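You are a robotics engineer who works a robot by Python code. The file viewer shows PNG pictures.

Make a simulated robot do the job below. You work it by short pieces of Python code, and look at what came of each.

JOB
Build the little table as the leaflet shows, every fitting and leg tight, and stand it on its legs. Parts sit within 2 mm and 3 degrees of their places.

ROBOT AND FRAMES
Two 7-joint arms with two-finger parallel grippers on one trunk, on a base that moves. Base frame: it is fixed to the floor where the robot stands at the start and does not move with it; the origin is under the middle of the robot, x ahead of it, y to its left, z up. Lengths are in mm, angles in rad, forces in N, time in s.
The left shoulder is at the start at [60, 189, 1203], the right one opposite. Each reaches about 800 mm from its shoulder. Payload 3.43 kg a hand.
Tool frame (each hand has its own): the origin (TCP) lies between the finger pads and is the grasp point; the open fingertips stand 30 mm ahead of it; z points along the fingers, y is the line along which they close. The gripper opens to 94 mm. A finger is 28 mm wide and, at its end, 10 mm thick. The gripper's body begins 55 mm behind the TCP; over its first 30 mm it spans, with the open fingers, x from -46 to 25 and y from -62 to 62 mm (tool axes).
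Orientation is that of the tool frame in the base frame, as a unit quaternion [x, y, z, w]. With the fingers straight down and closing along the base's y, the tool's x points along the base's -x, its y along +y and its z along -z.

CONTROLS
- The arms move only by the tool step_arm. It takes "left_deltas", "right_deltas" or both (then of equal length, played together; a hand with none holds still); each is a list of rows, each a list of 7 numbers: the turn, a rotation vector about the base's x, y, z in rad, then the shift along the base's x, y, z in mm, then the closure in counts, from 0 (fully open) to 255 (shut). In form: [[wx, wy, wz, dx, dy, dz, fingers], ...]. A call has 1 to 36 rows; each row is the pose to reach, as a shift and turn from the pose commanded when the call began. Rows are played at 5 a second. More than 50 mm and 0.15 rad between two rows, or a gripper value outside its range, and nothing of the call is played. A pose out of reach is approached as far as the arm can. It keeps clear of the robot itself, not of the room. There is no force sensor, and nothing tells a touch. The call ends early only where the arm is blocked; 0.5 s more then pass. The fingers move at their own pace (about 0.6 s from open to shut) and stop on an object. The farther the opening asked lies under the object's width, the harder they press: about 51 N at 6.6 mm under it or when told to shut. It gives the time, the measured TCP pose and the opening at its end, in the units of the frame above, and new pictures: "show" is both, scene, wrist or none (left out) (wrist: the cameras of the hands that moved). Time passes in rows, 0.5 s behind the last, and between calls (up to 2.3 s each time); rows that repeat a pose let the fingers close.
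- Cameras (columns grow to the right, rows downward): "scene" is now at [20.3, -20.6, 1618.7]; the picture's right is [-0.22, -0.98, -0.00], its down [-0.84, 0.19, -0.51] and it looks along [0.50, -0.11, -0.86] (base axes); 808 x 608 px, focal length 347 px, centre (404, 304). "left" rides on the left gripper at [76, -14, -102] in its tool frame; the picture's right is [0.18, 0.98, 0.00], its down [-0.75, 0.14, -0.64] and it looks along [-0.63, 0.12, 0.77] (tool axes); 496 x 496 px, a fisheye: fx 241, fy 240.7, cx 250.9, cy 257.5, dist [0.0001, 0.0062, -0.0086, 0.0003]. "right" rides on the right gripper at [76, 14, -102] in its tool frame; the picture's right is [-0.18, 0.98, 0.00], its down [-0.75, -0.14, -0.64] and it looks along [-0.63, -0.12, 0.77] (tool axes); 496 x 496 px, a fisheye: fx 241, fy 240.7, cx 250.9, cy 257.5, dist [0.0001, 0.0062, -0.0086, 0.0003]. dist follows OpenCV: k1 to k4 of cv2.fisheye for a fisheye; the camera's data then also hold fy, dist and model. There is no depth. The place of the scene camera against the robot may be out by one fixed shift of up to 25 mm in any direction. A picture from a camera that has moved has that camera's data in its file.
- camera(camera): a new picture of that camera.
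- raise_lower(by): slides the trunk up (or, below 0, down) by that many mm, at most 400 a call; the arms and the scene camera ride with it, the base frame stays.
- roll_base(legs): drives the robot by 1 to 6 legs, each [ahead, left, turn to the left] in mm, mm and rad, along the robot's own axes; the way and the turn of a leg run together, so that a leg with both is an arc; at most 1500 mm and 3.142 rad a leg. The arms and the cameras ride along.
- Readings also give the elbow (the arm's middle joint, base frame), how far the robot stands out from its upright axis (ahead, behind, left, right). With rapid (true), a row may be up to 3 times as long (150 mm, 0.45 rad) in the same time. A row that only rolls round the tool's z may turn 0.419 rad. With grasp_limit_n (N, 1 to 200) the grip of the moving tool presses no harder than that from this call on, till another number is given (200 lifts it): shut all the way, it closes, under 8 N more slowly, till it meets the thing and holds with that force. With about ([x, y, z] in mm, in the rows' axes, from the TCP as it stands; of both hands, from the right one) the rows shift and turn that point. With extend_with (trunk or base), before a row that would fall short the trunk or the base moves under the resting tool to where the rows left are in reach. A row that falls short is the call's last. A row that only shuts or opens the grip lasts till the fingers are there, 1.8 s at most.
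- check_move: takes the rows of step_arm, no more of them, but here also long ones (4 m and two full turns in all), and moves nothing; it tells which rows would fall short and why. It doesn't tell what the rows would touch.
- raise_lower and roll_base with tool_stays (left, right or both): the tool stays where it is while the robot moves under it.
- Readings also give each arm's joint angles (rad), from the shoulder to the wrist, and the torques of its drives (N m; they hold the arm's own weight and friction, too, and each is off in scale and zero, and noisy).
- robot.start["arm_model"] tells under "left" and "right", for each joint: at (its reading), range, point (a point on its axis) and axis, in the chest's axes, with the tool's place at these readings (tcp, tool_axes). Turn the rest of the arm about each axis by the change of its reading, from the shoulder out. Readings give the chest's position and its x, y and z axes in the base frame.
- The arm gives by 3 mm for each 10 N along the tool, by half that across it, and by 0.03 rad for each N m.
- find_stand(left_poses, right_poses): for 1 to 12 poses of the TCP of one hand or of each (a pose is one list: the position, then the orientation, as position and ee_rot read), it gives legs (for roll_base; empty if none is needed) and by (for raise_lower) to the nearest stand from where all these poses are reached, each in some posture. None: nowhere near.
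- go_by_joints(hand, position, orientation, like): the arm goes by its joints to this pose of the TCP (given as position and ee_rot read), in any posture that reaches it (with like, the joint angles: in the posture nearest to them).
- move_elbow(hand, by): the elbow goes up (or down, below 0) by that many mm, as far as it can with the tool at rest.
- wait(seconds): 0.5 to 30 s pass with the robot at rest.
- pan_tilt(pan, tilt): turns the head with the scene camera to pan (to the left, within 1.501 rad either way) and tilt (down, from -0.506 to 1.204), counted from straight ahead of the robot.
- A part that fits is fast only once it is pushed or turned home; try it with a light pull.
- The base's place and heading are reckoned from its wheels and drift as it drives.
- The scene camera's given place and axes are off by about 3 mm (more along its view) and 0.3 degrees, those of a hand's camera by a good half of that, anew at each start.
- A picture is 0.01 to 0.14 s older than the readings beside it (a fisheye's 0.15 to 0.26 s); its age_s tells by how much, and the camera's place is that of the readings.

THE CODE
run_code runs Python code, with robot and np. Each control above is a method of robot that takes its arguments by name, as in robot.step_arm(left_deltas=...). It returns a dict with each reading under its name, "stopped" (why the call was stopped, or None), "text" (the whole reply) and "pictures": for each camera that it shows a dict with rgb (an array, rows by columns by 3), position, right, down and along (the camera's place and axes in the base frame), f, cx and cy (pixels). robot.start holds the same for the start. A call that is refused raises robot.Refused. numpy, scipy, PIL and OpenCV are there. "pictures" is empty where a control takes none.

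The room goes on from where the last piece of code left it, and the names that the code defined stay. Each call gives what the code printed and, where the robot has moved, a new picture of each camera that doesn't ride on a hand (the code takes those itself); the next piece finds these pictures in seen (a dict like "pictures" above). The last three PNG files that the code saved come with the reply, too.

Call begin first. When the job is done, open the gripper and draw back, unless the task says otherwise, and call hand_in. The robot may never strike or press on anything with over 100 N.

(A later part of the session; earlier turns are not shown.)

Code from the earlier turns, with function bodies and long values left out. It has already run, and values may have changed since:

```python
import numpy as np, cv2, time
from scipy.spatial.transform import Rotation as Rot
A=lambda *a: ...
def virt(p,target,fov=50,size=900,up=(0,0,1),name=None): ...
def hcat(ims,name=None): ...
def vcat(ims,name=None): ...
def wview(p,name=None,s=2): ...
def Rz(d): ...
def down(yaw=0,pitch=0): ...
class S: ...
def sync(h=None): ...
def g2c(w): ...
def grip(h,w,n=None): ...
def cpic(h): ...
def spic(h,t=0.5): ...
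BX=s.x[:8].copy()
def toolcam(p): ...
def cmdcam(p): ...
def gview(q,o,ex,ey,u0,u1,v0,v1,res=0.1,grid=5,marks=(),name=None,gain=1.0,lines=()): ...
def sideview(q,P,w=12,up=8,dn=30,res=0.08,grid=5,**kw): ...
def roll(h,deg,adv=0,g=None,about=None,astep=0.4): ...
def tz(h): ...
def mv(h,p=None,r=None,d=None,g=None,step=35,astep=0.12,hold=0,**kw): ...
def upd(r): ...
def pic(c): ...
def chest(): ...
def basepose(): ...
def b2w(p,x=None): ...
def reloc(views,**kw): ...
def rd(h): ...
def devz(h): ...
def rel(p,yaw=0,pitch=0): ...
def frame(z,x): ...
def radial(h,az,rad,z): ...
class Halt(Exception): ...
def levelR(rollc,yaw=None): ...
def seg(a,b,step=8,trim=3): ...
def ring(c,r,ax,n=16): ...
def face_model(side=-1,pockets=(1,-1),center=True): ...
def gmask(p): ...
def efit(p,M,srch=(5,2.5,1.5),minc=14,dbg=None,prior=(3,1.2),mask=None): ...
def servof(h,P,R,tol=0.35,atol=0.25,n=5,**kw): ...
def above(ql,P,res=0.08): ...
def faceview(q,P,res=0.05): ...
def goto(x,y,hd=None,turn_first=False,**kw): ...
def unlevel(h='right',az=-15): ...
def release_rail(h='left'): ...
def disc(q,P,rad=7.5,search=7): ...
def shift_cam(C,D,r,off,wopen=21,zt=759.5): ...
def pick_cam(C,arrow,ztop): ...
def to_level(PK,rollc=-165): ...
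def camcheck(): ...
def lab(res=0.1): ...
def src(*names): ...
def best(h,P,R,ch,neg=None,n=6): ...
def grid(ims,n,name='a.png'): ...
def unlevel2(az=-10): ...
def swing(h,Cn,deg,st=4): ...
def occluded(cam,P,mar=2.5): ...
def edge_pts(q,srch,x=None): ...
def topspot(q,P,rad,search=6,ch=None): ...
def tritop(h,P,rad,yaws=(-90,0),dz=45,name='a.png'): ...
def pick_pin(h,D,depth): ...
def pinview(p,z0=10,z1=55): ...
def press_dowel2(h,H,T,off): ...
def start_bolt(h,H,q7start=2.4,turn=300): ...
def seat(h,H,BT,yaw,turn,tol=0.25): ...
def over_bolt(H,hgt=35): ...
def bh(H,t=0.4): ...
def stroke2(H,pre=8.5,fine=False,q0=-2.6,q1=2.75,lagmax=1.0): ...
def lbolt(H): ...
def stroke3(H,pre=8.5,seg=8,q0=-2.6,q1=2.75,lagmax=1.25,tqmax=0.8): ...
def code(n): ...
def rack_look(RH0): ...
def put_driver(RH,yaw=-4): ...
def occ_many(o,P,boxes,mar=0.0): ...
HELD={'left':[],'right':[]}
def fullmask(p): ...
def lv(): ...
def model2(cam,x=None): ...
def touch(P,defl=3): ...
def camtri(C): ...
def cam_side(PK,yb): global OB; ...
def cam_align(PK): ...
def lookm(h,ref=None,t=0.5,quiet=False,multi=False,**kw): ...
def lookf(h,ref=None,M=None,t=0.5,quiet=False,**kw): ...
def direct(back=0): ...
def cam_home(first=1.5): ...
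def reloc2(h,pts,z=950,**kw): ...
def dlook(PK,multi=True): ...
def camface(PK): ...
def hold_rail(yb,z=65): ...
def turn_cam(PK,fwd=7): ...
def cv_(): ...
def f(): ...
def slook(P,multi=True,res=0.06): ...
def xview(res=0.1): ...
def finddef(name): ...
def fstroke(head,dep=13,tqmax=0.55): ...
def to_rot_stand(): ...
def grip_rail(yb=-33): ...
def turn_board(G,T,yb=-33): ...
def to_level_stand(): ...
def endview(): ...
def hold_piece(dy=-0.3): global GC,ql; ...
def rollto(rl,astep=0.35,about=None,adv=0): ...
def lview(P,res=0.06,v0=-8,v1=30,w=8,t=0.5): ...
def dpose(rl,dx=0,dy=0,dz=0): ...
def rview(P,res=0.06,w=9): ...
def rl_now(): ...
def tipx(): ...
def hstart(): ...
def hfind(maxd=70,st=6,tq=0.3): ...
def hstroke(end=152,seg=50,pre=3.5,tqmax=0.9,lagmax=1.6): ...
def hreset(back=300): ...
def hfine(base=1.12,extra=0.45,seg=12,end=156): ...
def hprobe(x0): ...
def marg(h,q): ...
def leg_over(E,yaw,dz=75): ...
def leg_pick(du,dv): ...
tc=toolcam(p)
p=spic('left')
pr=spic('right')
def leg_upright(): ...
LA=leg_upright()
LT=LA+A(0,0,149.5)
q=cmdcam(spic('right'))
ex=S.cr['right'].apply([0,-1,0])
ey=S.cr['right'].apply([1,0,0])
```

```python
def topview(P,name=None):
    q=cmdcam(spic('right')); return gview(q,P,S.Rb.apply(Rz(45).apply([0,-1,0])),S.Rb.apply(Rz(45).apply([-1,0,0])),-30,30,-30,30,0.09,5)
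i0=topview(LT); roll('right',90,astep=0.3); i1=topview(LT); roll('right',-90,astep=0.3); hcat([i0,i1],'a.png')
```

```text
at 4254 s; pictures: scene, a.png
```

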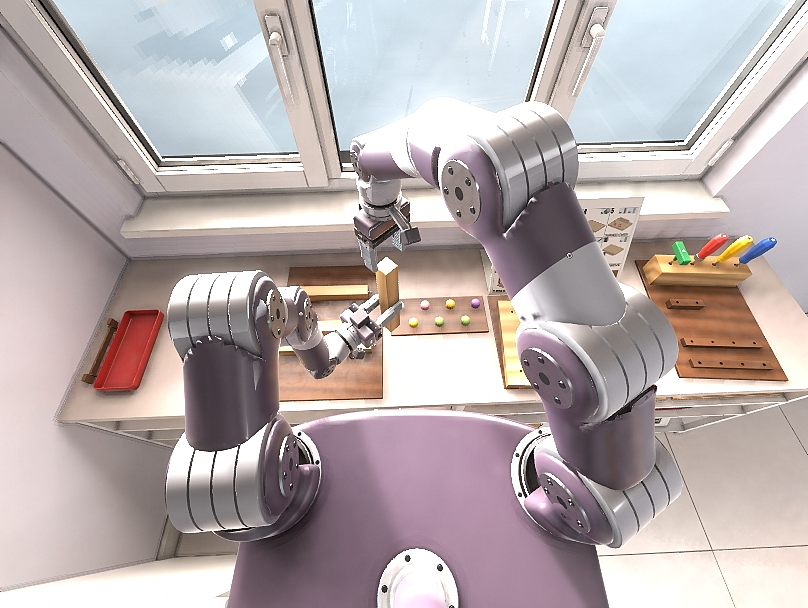

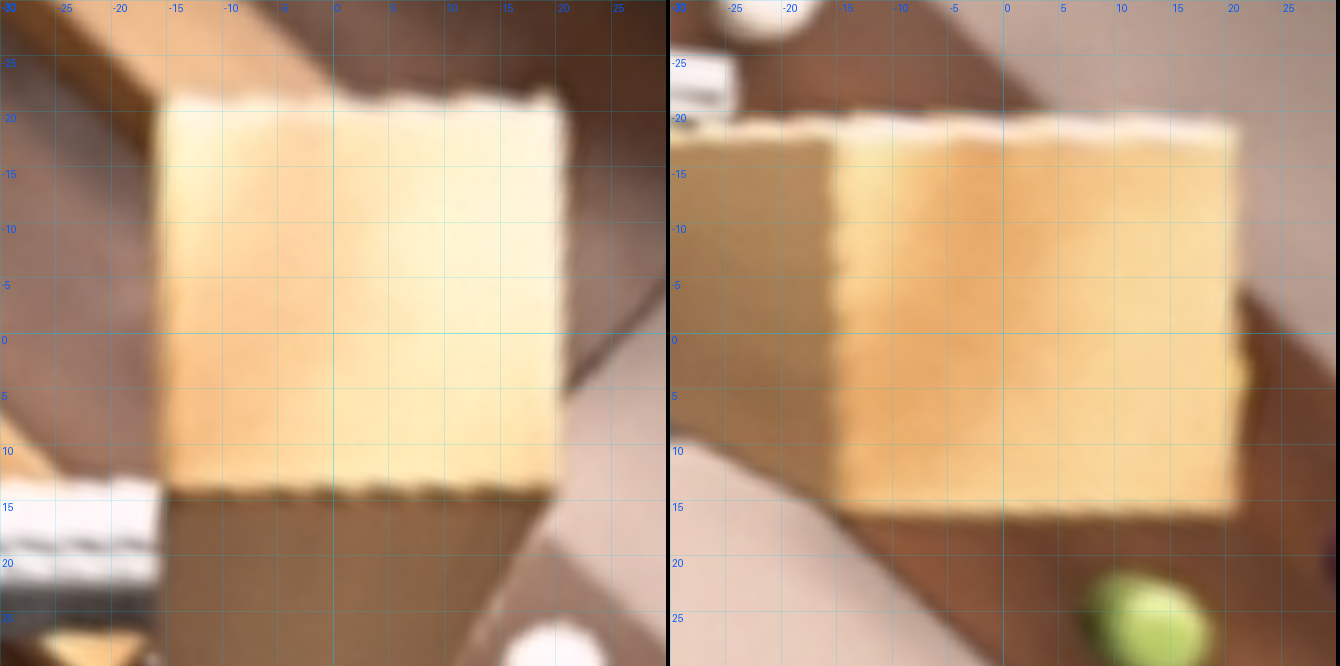

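```python
def leg_take(u,v,dz):
    ex=S.Rb.apply(Rz(45).apply([0,-1,0])); ey=S.Rb.apply(Rz(45).apply([-1,0,0])); T=LT+ex*u+ey*v+A(0,0,dz)
    mv('right',T+A(0,0,45),g=g2c(54)); mv('right',T+A(0,0,-33),step=10); print(rd('right'))
    w=grip('right',0,200); print('w',w,rd('right'),rd('left'))
    if w<30: raise Halt('missed')
    grip('left',70); mv('left',d=S.cr['left'].apply([0,0,-70]),step=15); print(rd('right'),S.w)
    HELD['right']=[([-18,-18,-33],[18,18,237])]
leg_take(2.2,-2.0,2)
mv('left',d=[0,0,-75]); print(S.q['left'])
def studview(rolls=(0,90,90,-270,90)):
    ims=[]
    for d in rolls:
        if d: roll('right',d,astep=0.35)
        q=cmdcam(spic('left')); P=S.cp['right']+S.cr['right'].apply([0,0,237]); ims.append(sideview(q,P,30,20,25,0.16)[0])
    return hcat(ims,'a.png')
studview()
```

```text
dev(tool) [ 1.3  0.9 -0. ] tq7 0.08 lag -0.2 q7 -0.25
w 40.0 dev(tool) [ 1.2  0.7 -0. ] tq7 0.01 lag 0.0 q7 -0.25 dev(tool) [-1.7 -0.  -0.7] tq7 0.05 lag -0.3 q7 0.00
dev(tool) [2.4 2.2 2. ] tq7 0.10 lag -0.2 q7 -0.25 {'left': 69.7, 'right': 40.0}
[ 0.332  1.491  1.189  0.522 -1.115 -1.606 -0.051]
at 4272 s; pictures: scene, a.png
```

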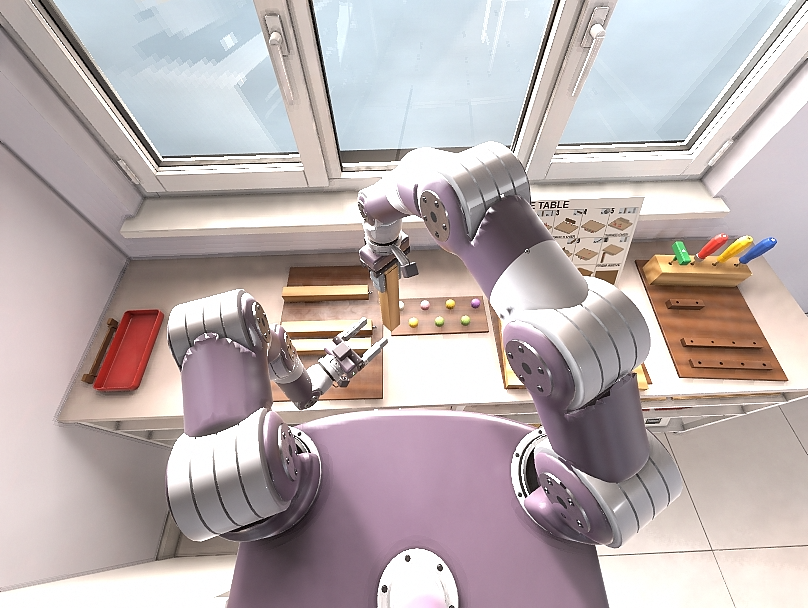

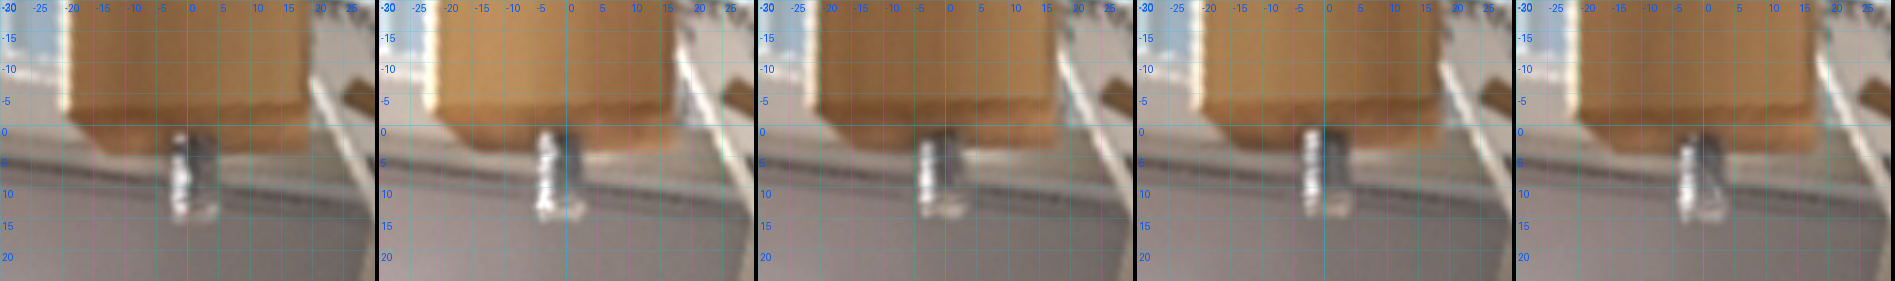

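```python
p,r=rel([380,-150,1130],0); mv('right',p,r,astep=0.14); mv('left',d=[0,0,110])
goto(120,40,0); LO={'left':np.zeros(3),'right':np.zeros(3)}
vs=[]
for P,r in ((A(560,-200,1115),down(0,0)),(A(600,-150,1115),down(-30,0))):
    mv('right',P,r); vs.append(spic('right'))
reloc(vs); T,R,q=lookm('right',multi=True,dbg='a.png')
```

```text
base [117.175  33.943  -0.004] chest [100.1, -23.9, 1311.9]
coarse [  1.31 -11.   -13.    -0.75]
[[-0.56  1.29  1.87  0.09  4.   39.  ]
 [-1.64  0.51  1.81 -0.28  4.   36.  ]]
drift [-12.1  -12.1    1.84  -0.85] base [125.038  39.857   0.01 ]
right n 138 184 res 0.20 rel [ 609.31 -140.01 1113.71] true-cmd [-1.21 -2.85  0.55] rot [ 0.58 -0.22  0.25] read-cmd [-0.6  1.9 -1.3] w 40.0
at 4283 s; pictures: scene, a.png
```

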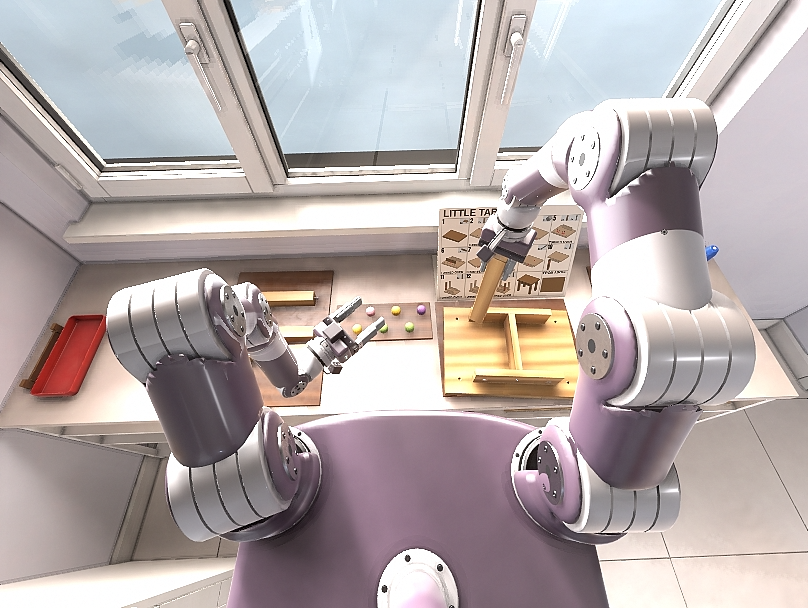

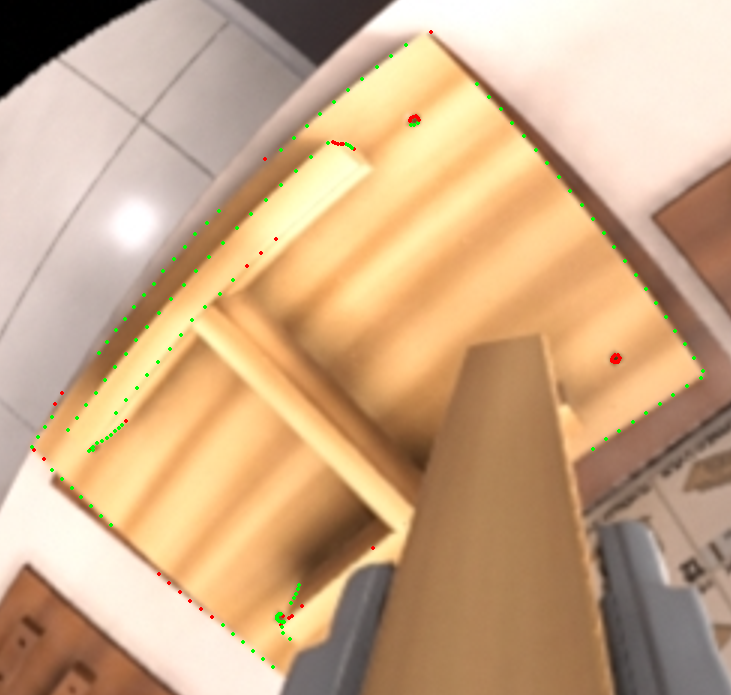

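```python
H=b2w([94.56,149.07,0]); LTIP=A(0,0,251)
mv('right',A(H[0],H[1],1115),down(BX[3],0)); upd(robot.raise_lower(by=1262-chest()[0][2])); sync()
mv('right',H+A(0,0,251+14),down(BX[3],0),step=10)
def lcam(H,az,dist=105,z=900):
    d=Rz(az).apply([1,0,0]); mv('left',A(H[0],H[1],z)-d*dist,frame(d,[0,0,-1]),step=20,astep=0.1); print(S.q['left'].round(2))
lcam(H,-50)
def legview(H,res=0.08):
    T,R,q=lookm('right',multi=True,quiet=True); tip=T+R.apply(LTIP); print('tip',(tip-H).round(2),'tilt',np.degrees((R*S.cr['right'].inv()).as_rotvec()).round(2),q['n'],rd('right'))
    ex=R.apply([0,-1,0]); ey=R.apply([1,0,0]); i1=gview(q,A(H[0],H[1],tip[2]+14),ex,ey,-30,30,-5,35,0.1,5)
    ql_=cmdcam(cpic('left')); return hcat([sideview(ql_,H,28,35,12,res)[0],i1])
legview(H).save('a.png')
```

```text
[-0.34  1.28  1.15  0.62 -0.55 -1.5   0.04]
tip [-2.07 -4.64 15.85] tilt [ 0.26  0.9  -0.05] 145 dev(tool) [-0.  -0.8  1.3] tq7 0.04 lag -0.0 q7 0.13
at 4290 s; pictures: scene, a.png
```

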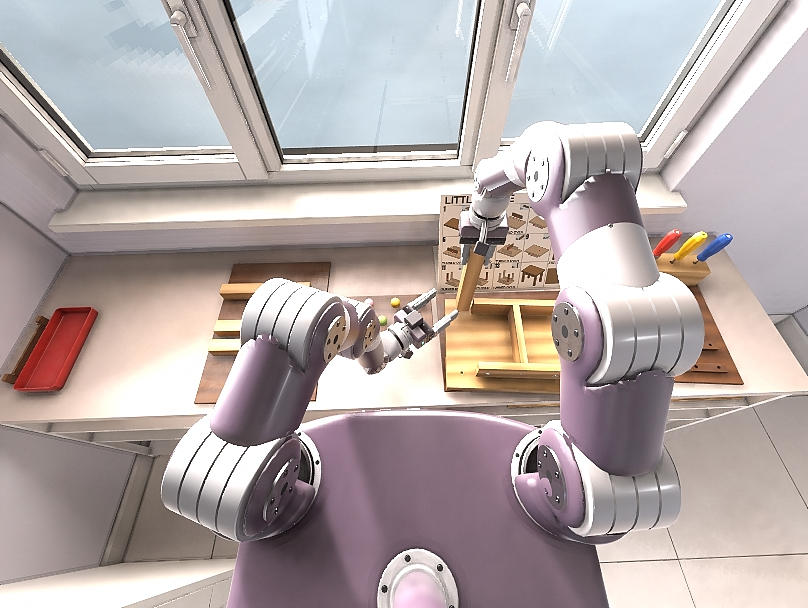

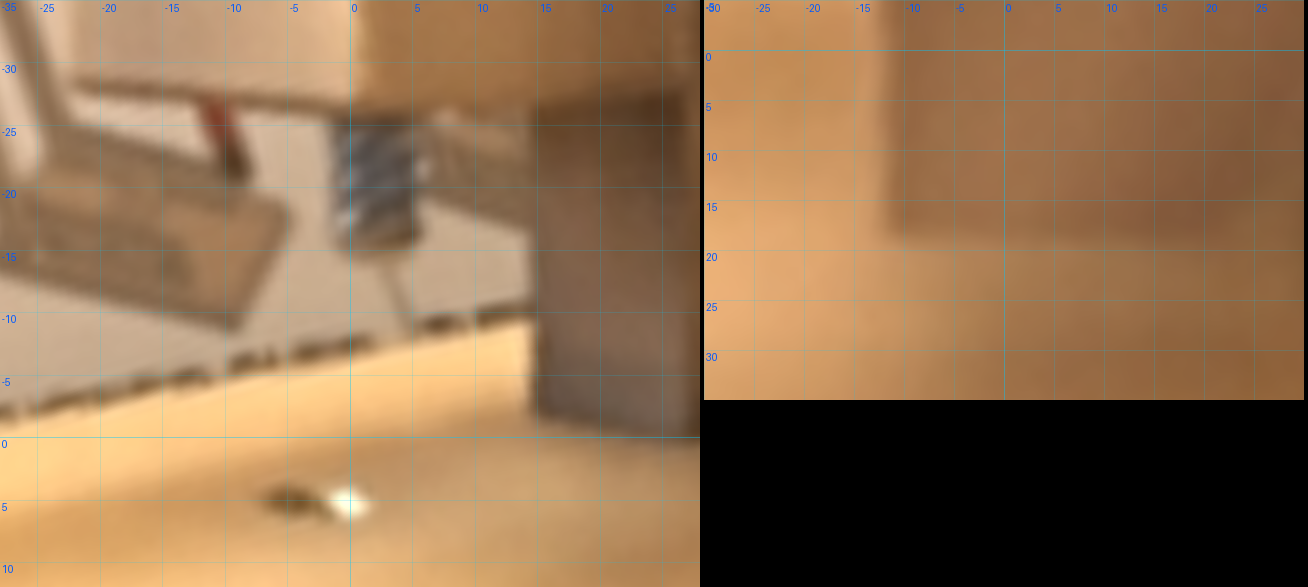

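```python
mv('right',d=[1.7,5.2,-11],step=5); i0=legview(H,0.1)
roll('right',np.degrees(-2.65-S.q['right'][6]),astep=0.3); i1=legview(H,0.1); vcat([i0,i1],'a.png')
```

```text
tip [0.16 0.71 4.38] tilt [ 0.17  0.94 -0.07] 135 dev(tool) [ 1.4 -0.9  0.6] tq7 0.09 lag -0.0 q7 0.14
tip [ 2.51 -1.17  3.88] tilt [ 0.18  0.5  -0.48] 128 dev(tool) [1.4 0.5 1.9] tq7 0.06 lag -0.2 q7 -2.65
at 4294 s; pictures: scene, a.png
```

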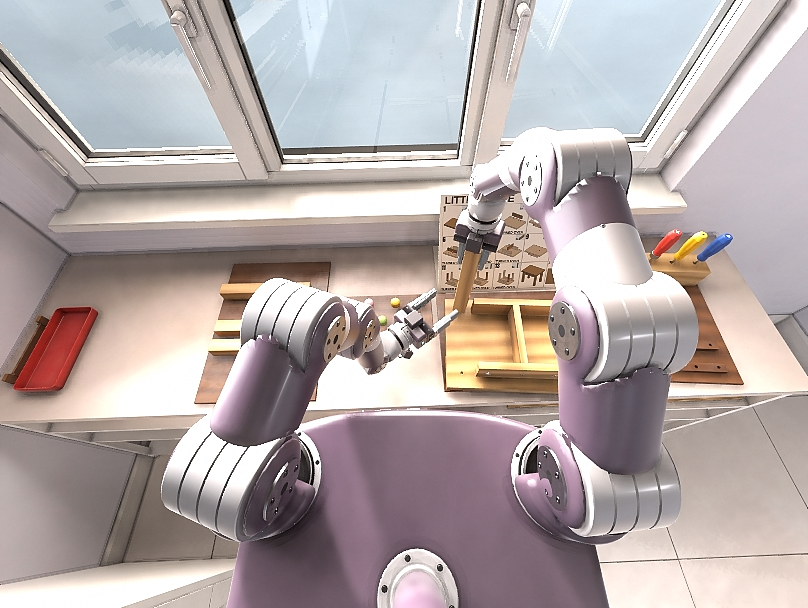

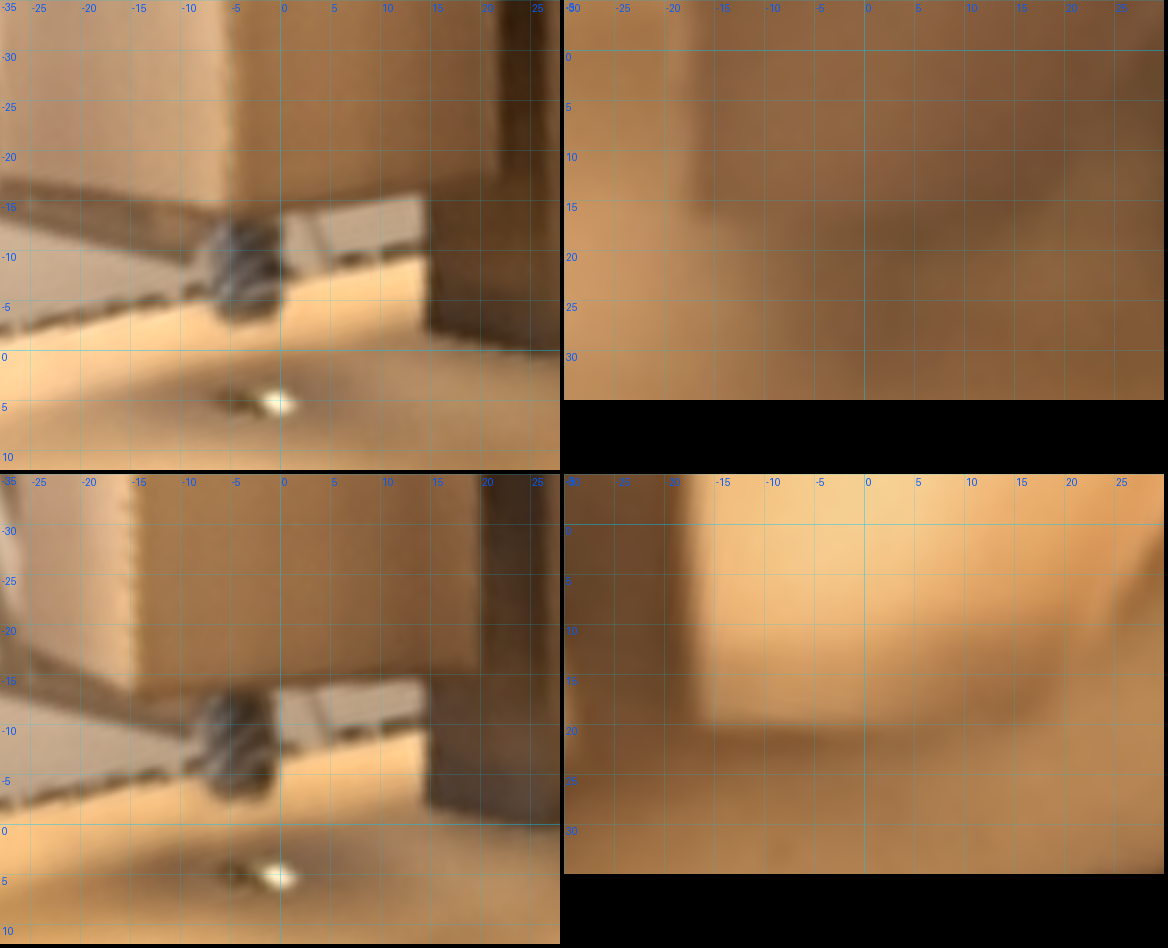

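```python
LTIP=A(0,0,246.5)
def lside(H,res=0.1,w=18): return sideview(cmdcam(spic('left')),H,w,25,12,res)[0]
mv('right',d=[-2.2,-0.2,-5],step=3); ims=[lside(H)]; d0=devz('right'); print(d0)
for k in range(5):
    mv('right',d=[0,0,-2.5],step=2); ims.append(lside(H)); print(rd('right'))
    if devz('right')-d0>2.5: break
hcat(ims[-5:],'a.png')
```

```text
-0.46198174279061277
dev(tool) [0.6 0.5 0.6] tq7 0.08 lag -0.2 q7 -2.65
dev(tool) [-0.5  1.4 -0.1] tq7 0.06 lag -0.2 q7 -2.66
dev(tool) [-0.2  1.4 -2.6] tq7 0.06 lag -0.2 q7 -2.66
at 4299 s; pictures: scene, a.png
```

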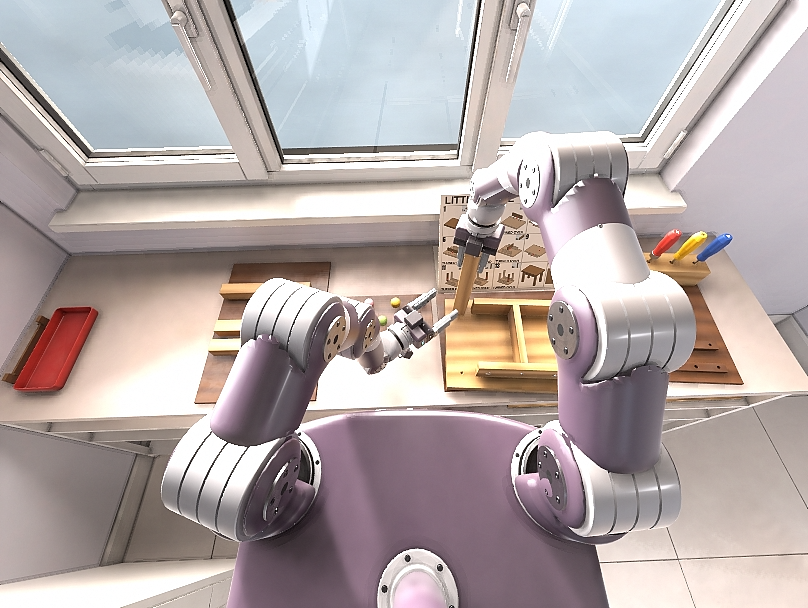

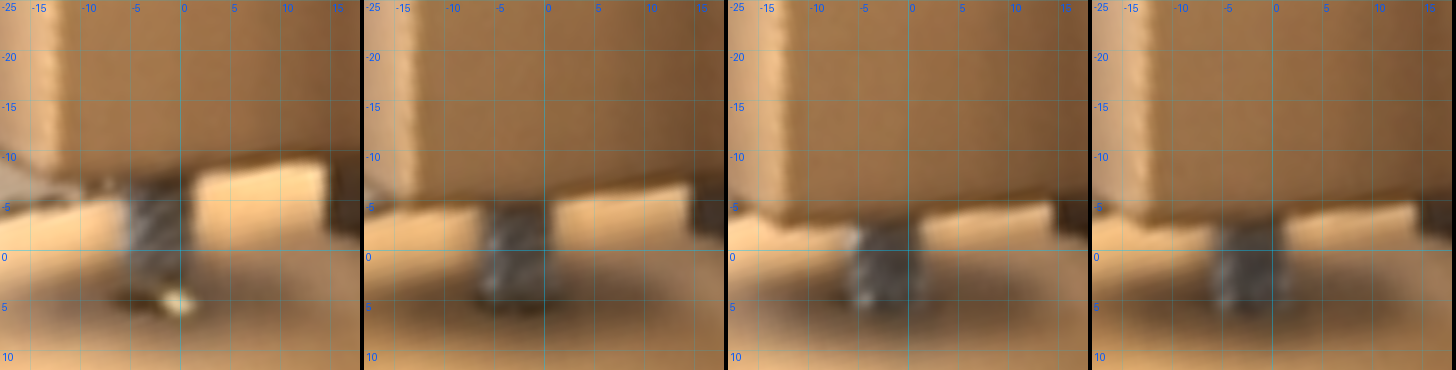

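```python
mv('right',d=[0,0,-1.2]); ims=[lside(H)]; print(rd('right'))
for k in range(3):
    roll('right',90,0.3,astep=0.2); ims.append(lside(H)); print(rd('right'))
    if tz('right')<-2: break
roll('right',30,0.1,astep=0.2); print(rd('right'))
for k in range(3):
    mv('right',d=[0,0,2.5],step=1.5); print(rd('right'))
    if devz('right')<-2.5: break
ims.append(lside(H)); hcat(ims,'a.png')
```

```text
dev(tool) [ 0.1  1.2 -3.8] tq7 0.07 lag -0.2 q7 -2.66
dev(tool) [ 1.  -0.8 -4.4] tq7 0.11 lag -0.1 q7 -1.08
dev(tool) [-0.4 -1.  -4.4] tq7 0.11 lag -0.3 q7 0.49
dev(tool) [-1.3  1.3 -3.9] tq7 0.06 lag -0.3 q7 2.05
dev(tool) [-0.8  1.7 -3.9] tq7 0.12 lag 0.0 q7 2.58
dev(tool) [-0.4  2.  -1.4] tq7 0.07 lag 0.0 q7 2.58
dev(tool) [-0.7  1.7  1.1] tq7 0.06 lag -0.1 q7 2.58
dev(tool) [-1.8  1.6  3.6] tq7 0.04 lag -0.1 q7 2.58
at 4311 s; pictures: scene, a.png
```

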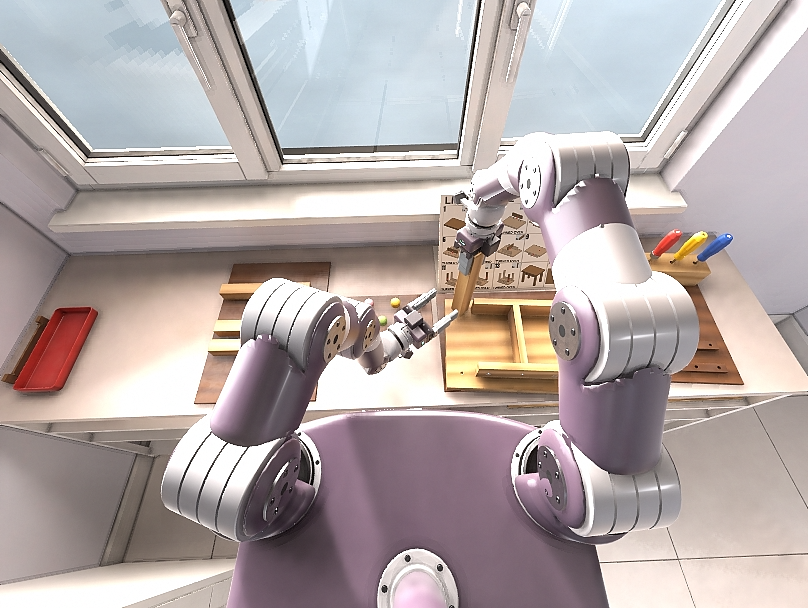

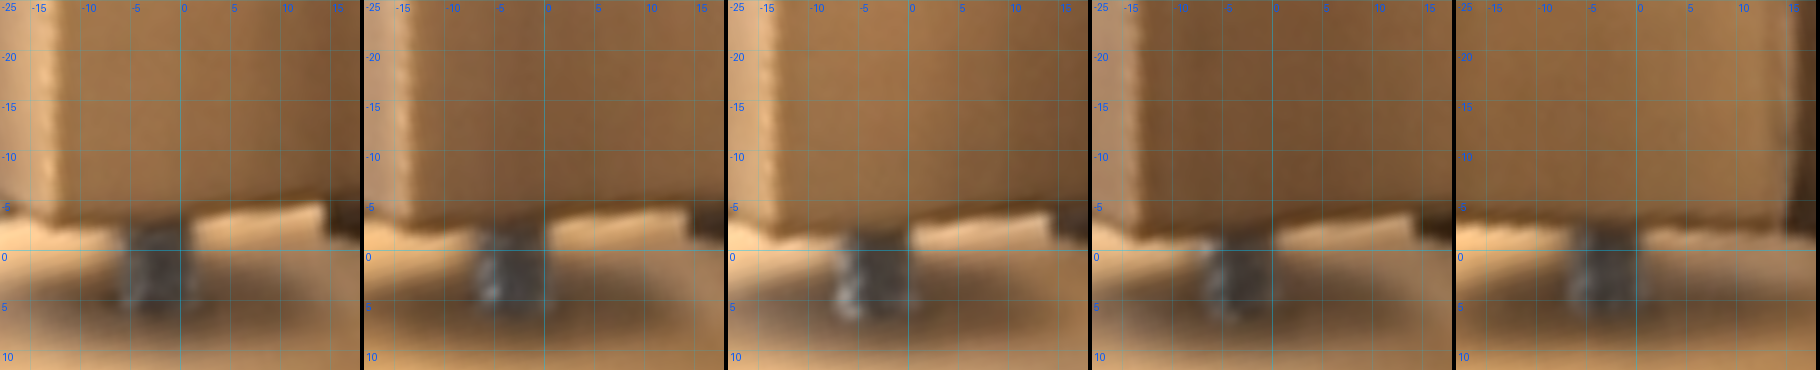

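```python
mv('right',d=[0,0,-3.6],step=2); print(rd('right'))
def lstroke(h='right',seg=90,tqmax=0.55,lagmax=1.2,back=270):
    grip(h,66); roll(h,-back,astep=0.4); w=grip(h,0,200); log=[]; res=0; done=0; sg_=1 if h=='right' else -1
    while done<back-0.1:
        s_=min(seg,back-done); roll(h,s_,s_/288,astep=0.2); done+=s_; log.append((round(tz(h),1),round(S.tq[h][6],2),round(devz(h),1)))
        if sg_*S.tq[h][6]>tqmax or tz(h)<-lagmax: res=1; break
    print(w,log,S.cr[h].inv().apply(S.pos[h]-S.cp[h]).round(1)); return res
ims=[]
for k in range(5):
    t=lstroke(seg=135); ims.append(lside(H))
    if t: break
hcat(ims,'a.png')
```

```text
dev(tool) [-0.6  1.8  0.8] tq7 0.05 lag -0.1 q7 2.58
39.6 [(0.2, 0.07, -0.9), (0.4, 0.09, -0.9)] [-0.3  1.   0.9]
39.9 [(-0.2, 0.04, -1.8), (0.1, 0.05, -1.8)] [-0.5  1.5  1.8]
39.8 [(0.2, 0.01, -1.0), (0.3, 0.05, -1.0)] [-0.3  1.6  1. ]
40.0 [(0.2, 0.07, -2.1), (0.3, -0.02, -2.0)] [-0.7  1.   2. ]
40.0 [(0.2, 0.07, -1.2), (0.3, 0.1, -0.4)] [-1.1  0.6  0.4]
at 4365 s; pictures: scene, a.png
```

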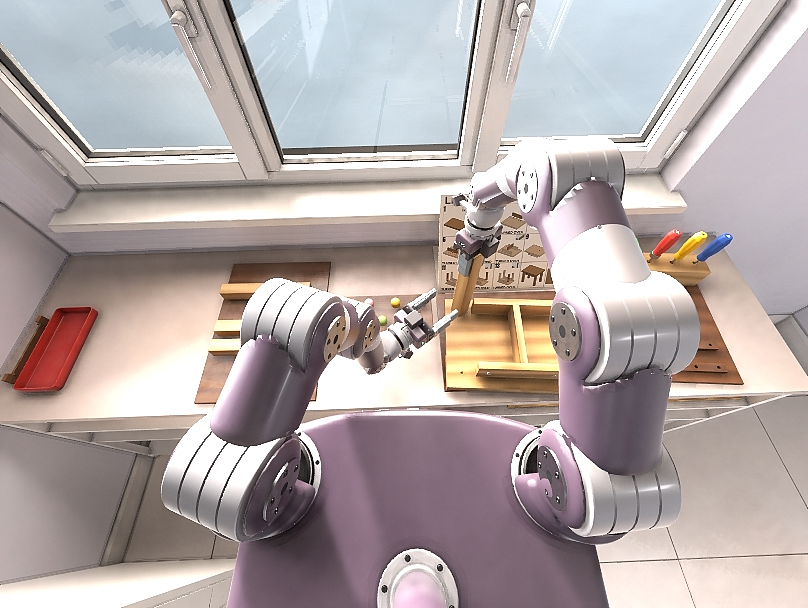

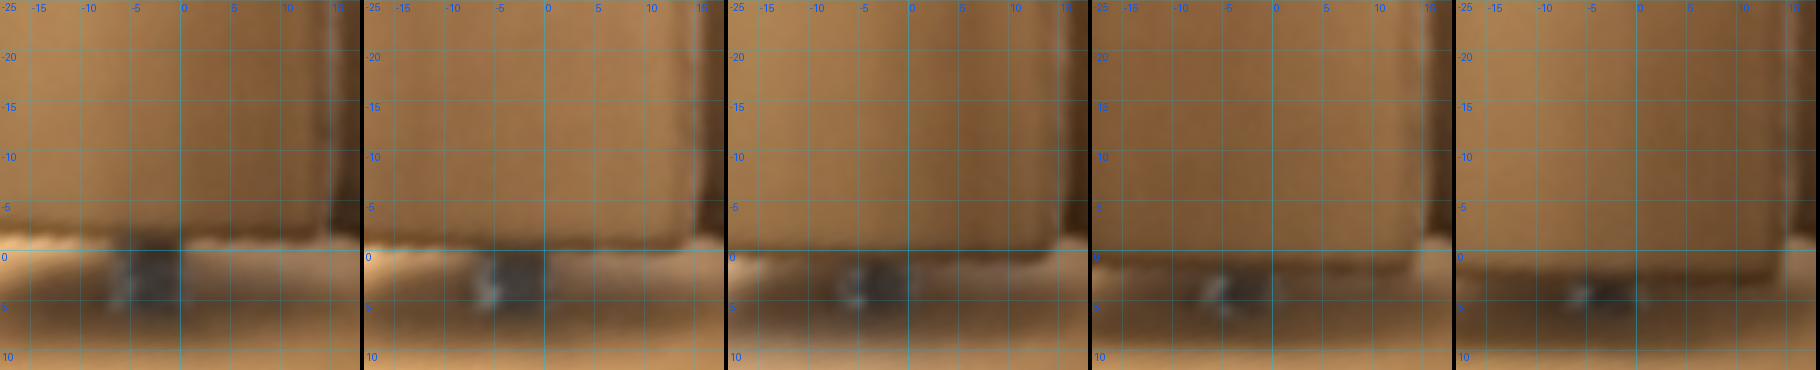

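```python
def lside(H,res=0.1,w=18): return sideview(cmdcam(spic('left')),H,w,12,18,res)[0]
ims=[]
for k in range(4):
    t=lstroke(seg=90); ims.append(lside(H))
    if t: break
hcat(ims,'a.png')
```

```text
39.7 [(0.3, 0.03, -1.7), (0.2, 0.02, -1.6), (0.0, 0.04, -0.7)] [-0.8  1.9  0.7]
40.2 [(0.0, 0.11, -1.7), (0.1, 0.02, -1.7), (-0.1, 0.09, -1.1)] [-1.3  1.7  1.1]
40.0 [(0.0, 0.14, -1.1), (0.2, 0.02, -2.4), (0.0, 0.12, -2.4)] [-0.3  1.4  2.4]
40.0 [(0.0, 0.02, -1.6), (0.1, 0.07, -1.3), (0.0, 0.01, -1.3)] [-1.2  0.9  1.3]
at 4410 s; pictures: scene, a.png
```

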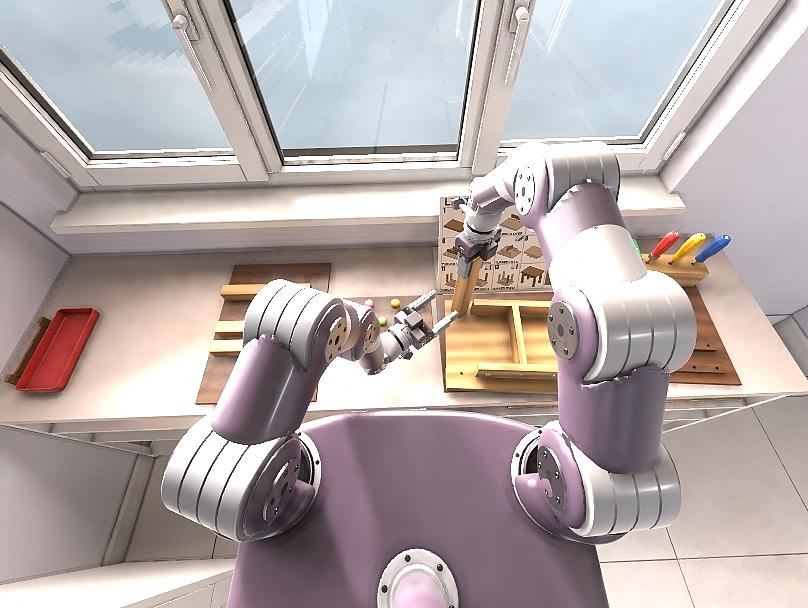

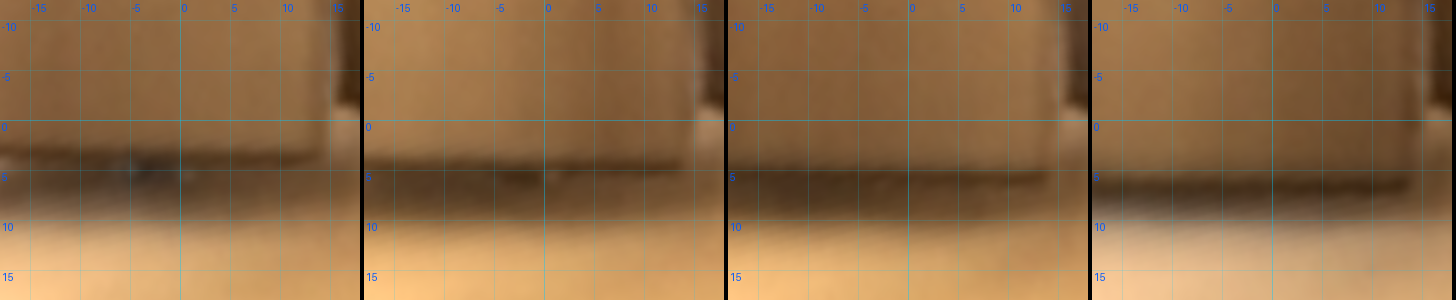

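```python
def byaw(h='right'):
    x=S.cr[h].apply([-1,0,0]); return (np.degrees(np.arctan2(x[1],x[0]))-BX[3]+45)%90-45
ims=[]
for k in range(5):
    t=lstroke(seg=45 if k<1 else 15,tqmax=0.35,lagmax=0.8); ims.append(lside(H))
    if t: break
hcat(ims,'a.png'); print(byaw(),rd('right'))
```

```text
40.1 [(0.1, 0.01, -0.8), (0.3, 0.01, -0.8), (0.2, 0.03, -0.8), (0.1, 0.02, -1.5), (-0.1, 0.1, -1.4), (-0.1, 0.01, -1.5)] [-0.8  1.8  1.5]
39.8 [(0.1, 0.14, -1.6), (0.1, 0.1, -2.0), (0.1, 0.09, -1.9), (-0.1, 0.1, -2.0), (-0.0, 0.06, -1.9), (0.0, 0.13, -2.0), (0.2, 0.08, -1.9), (0.0, 0.08, -2.0), (0.2, 0.08, -1.9), (-0.2, -0.02, -2.0), (0.2, 0.08, -1.9), (0.2, 0.06, -2.0), (-0.2, 0.12, -1.9), (0.1, 0.05, -1.8), (0.2, 0.08, -1.7), (-0.2, 0.05, -1.8), (-0.0, 0.09, -1.7), (0.1, 0.03, -1.7)] [-1.4  1.4  1.7]
39.8 [(0.1, 0.06, -1.7), (-0.0, 0.1, -1.6), (-0.2, 0.08, -1.7), (-0.2, 0.25, -1.6), (-3.4, 1.83, -1.8)] [ 1.  -0.6  1.8]
-35.259366717526404 dev(tool) [ 1.  -0.6  1.8] tq7 1.71 lag -3.0 q7 -0.87
at 4449 s; pictures: scene, a.png
```

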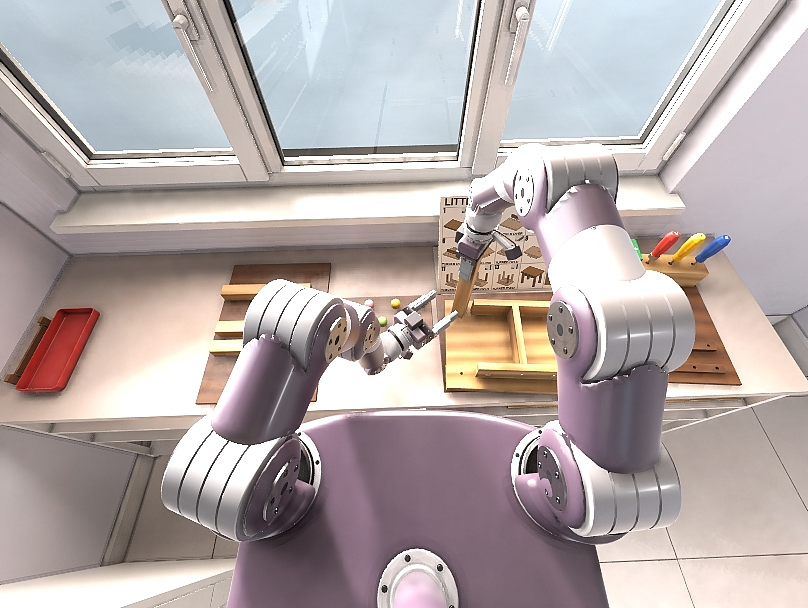

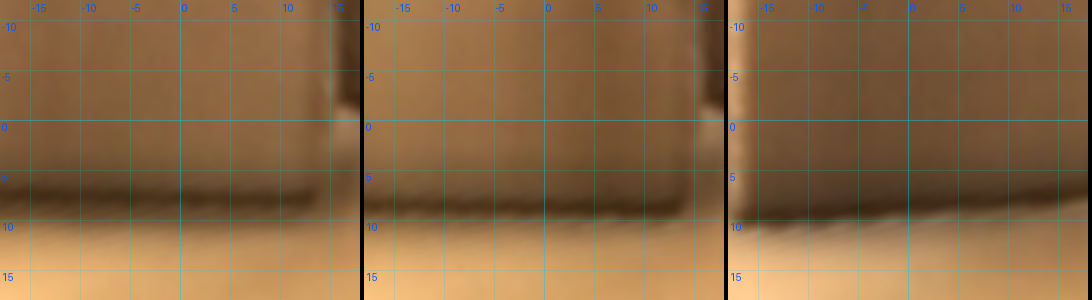

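```python
log=[]
for i in range(6):
    roll('right',-1.5); log.append((round(byaw(),1),round(tz('right'),1),round(S.tq['right'][6],2)))
    if S.tq['right'][6]<0.2: break
print(log); P_=S.cp['right'].copy(); R_=S.cr['right']; grip('right',70)
mv('right',d=[0,0,75],step=15); HELD['right']=[]; T,R,q=lookm('right',multi=True)
ex=R_.apply([0,-1,0]); ey=R_.apply([1,0,0]); i0=gview(q,H+A(0,0,269.5),ex,ey,-30,30,-30,30,0.09,5)
mv('right',P_,step=15); roll('right',45,astep=0.3); print(grip('right',0,8)); upd(robot.wait(seconds=1.0)); print(S.w,rd('right')); p=cpic('right'); grip('right',70,200); roll('right',-45,astep=0.3)
hcat([i0,wview(p,s=1.34)],'a.png')
```

```text
[(-33.8, -1.5, 0.95), (-32.3, -0.6, 0.48), (-30.8, -0.5, 0.45), (-29.3, 0.2, 0.03)]
right n 103 115 res 0.12 rel [ 660.82  -96.77 1081.7 ] true-cmd [ 2.04 -4.34 -1.47] rot [-0.15  0.63 -0.12] read-cmd [ 0.3 -1.9 -2.1] w 70.1
50.9
{'left': 69.7, 'right': 50.9} dev(tool) [-0.7 -0.4  3.2] tq7 0.04 lag -0.1 q7 -0.14
at 4460 s; pictures: scene, a.png
```

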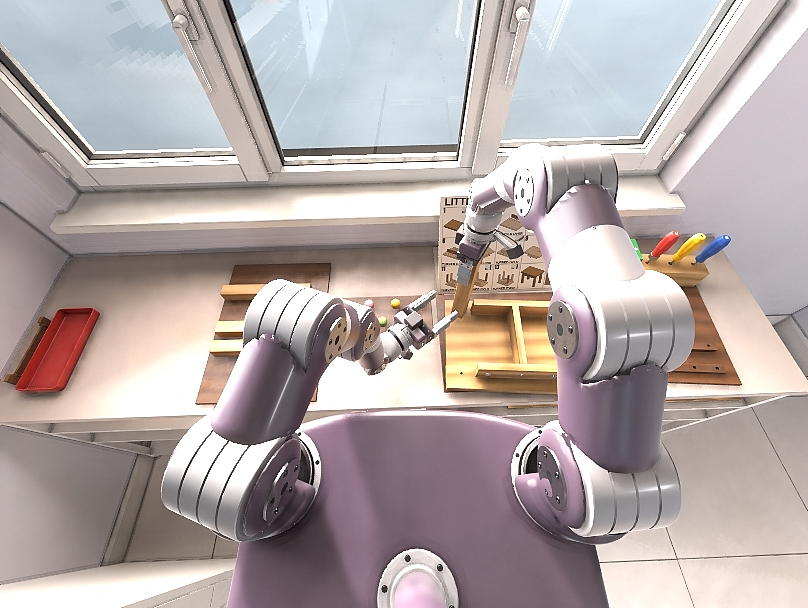

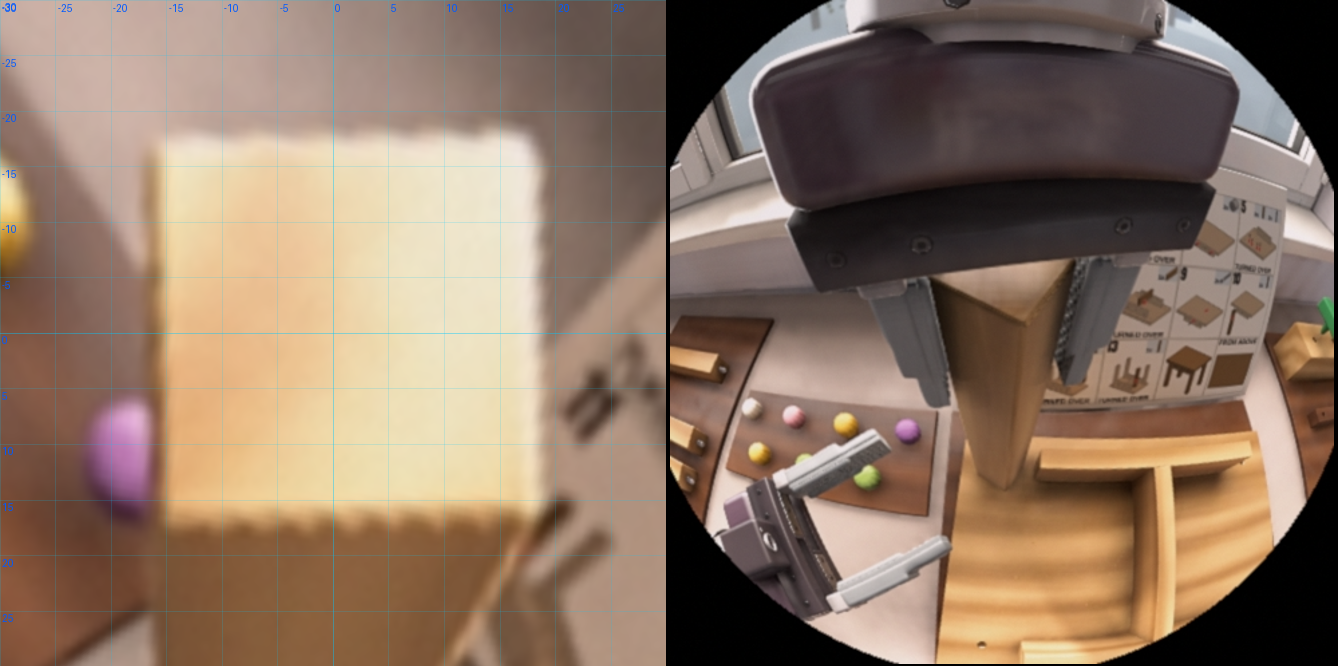

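```python
HELD['right']=[([-18,-18,-33],[18,18,237])]; LTIP=A(0,0,246.5)
roll('right',180.5,astep=0.4); print(S.q['right'][6],byaw())
def pulltest(h='right'):
    d0=devz(h); mv(h,d=[0,0,4.5],step=1.5); e=devz(h)-d0; mv(h,d=[0,0,-4.5],step=1.5); print('pull',round(e,1)); return e<-2.5
for k in range(11):
    w=grip('right',0,200)
    if k==0:
        for j in range(5): roll('right',-3,astep=0.05); print(rd('right'))
        roll('right',-255,-0.94,astep=0.25)
    else: roll('right',-270,-0.94,astep=0.25)
    print(k,w,rd('right'))
    if k>=9 and not pulltest(): raise Halt('free')
    grip('right',66); roll('right',270,astep=0.4)
lside(H).save('a.png')
```

```text
2.225 -29.759366717526376
dev(tool) [-0.2  0.6  2.8] tq7 -0.78 lag 1.7 q7 2.20
dev(tool) [-0.1  0.6  2.7] tq7 -1.49 lag 2.9 q7 2.17
dev(tool) [-0.   0.5  2.7] tq7 -0.94 lag 2.1 q7 2.10
dev(tool) [-0.   0.5  2.7] tq7 -0.06 lag 0.1 q7 2.02
dev(tool) [0.1 0.5 2.7] tq7 0.00 lag 0.2 q7 1.96
0 40.2 dev(tool) [1.9 1.  2.7] tq7 0.07 lag -0.1 q7 -2.49
1 39.9 dev(tool) [-0.1  2.4  1.9] tq7 0.04 lag -0.1 q7 -2.49
2 39.9 dev(tool) [0.8 0.8 2.6] tq7 0.05 lag 0.1 q7 -2.48
3 39.9 dev(tool) [1.5 1.2 2.9] tq7 0.05 lag -0.0 q7 -2.48
4 40.2 dev(tool) [1.  0.4 3.4] tq7 0.09 lag -0.3 q7 -2.49
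5 40.0 dev(tool) [1.8 2.2 3.3] tq7 0.01 lag -0.0 q7 -2.49
6 39.9 dev(tool) [1.8 1.3 2.7] tq7 0.11 lag -0.0 q7 -2.48
7 40.0 dev(tool) [0.7 0.7 1.8] tq7 0.15 lag -0.0 q7 -2.48
8 39.9 dev(tool) [1.6 1.2 2. ] tq7 0.07 lag -0.1 q7 -2.49
9 40.0 dev(tool) [1.1 1.5 3.6] tq7 0.11 lag -0.3 q7 -2.49
pull -4.5
10 39.9 dev(tool) [0.6 2.  2.8] tq7 0.10 lag -0.0 q7 -2.48
pull -4.4
at 4565 s; pictures: scene, a.png
```

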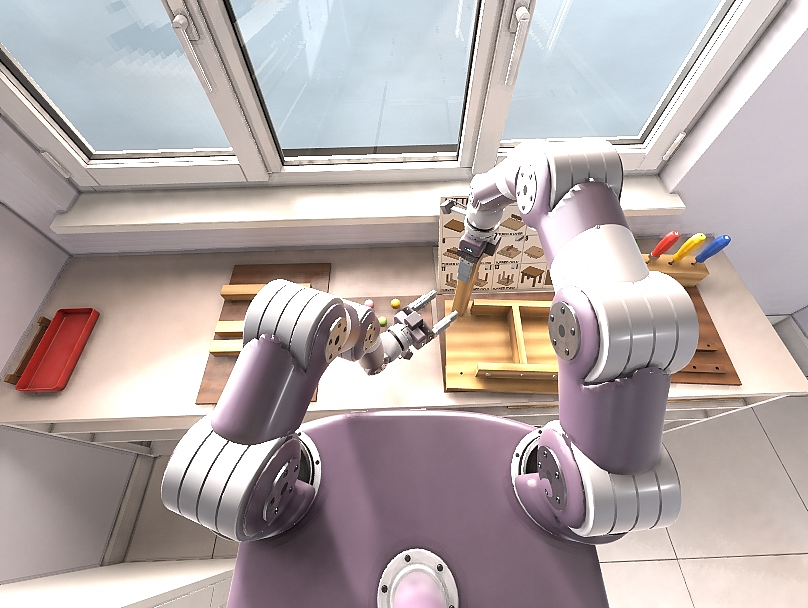

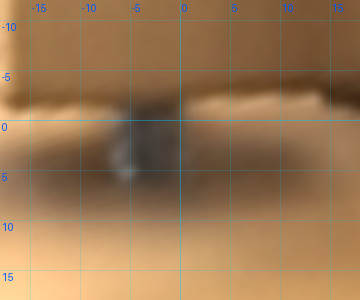

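```python
grip('right',0,200); roll('right',-154,-0.53,astep=0.25); rem=369.5-154
if not pulltest(): raise Halt('free')
grip('right',66); roll('right',180,astep=0.4); grip('right',0,200); d0=devz('right'); mv('right',d=[0,0,3.5],step=1.5); print(d0,rd('right'))
free=False
while S.q['right'][6]>-2.75:
    s_=45 if rem>100 else 10
    roll('right',-s_,-s_/288,astep=0.2); rem-=s_; e=devz('right')-d0; print(round(rem),round(byaw(),1),round(e,1),end=' | ')
    if e>-1.3: free=True; break
print(free,rd('right')); lside(H).save('a.png')
```

```text
pull -4.7
-4.059065076123717 dev(tool) [-1.3  1.1  7.6] tq7 0.07 lag 0.2 q7 2.67
170 -10.8 -3.6 | 126 34.2 -3.5 | 80 -10.8 -3.2 | 70 -0.8 -3.0 | 60 9.2 -3.0 | 50 19.2 -3.0 | 40 29.2 -3.0 | 30 39.2 -2.0 | 20 -40.8 2.8 | True dev(tool) [ 0.5 -0.7  1.2] tq7 0.07 lag -0.1 q7 -0.72
at 4584 s; pictures: scene, a.png
```

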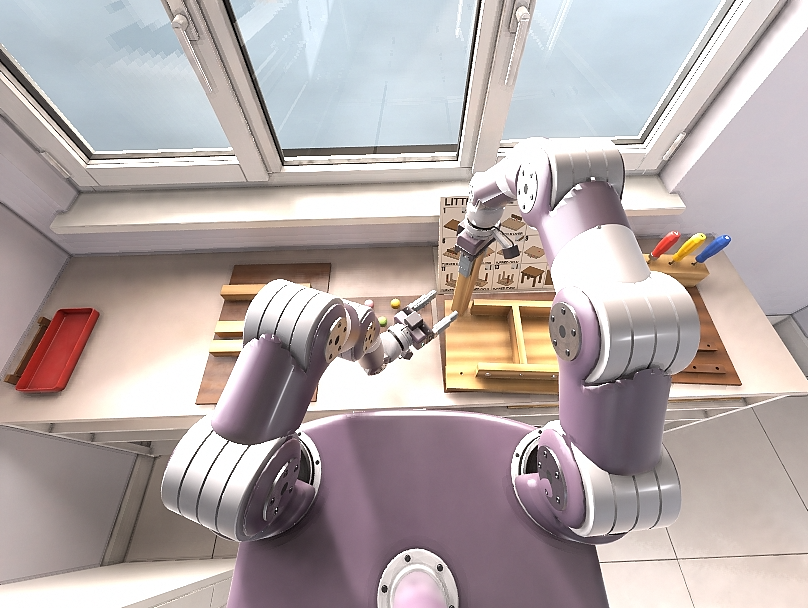

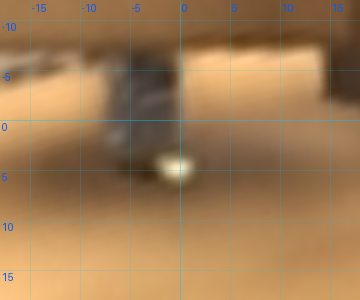

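```python
mv('right',d=[0,0,2]); roll('right',-(12.2-byaw()),astep=0.3); print(byaw(),S.q['right'][6])
def lside(H,res=0.1,w=18): return sideview(cmdcam(spic('left')),H,w,18,15,res)[0]
i0=legview(H,0.1); i0.save('a.png')
```

```text
12.200000000000017 -1.646
tip [-0.84 -1.34 -0.05] tilt [-0.59  0.65 -0.03] 101 dev(tool) [ 1.  -1.   3.8] tq7 0.11 lag 0.2 q7 -1.64
at 4586 s; pictures: scene, a.png
```

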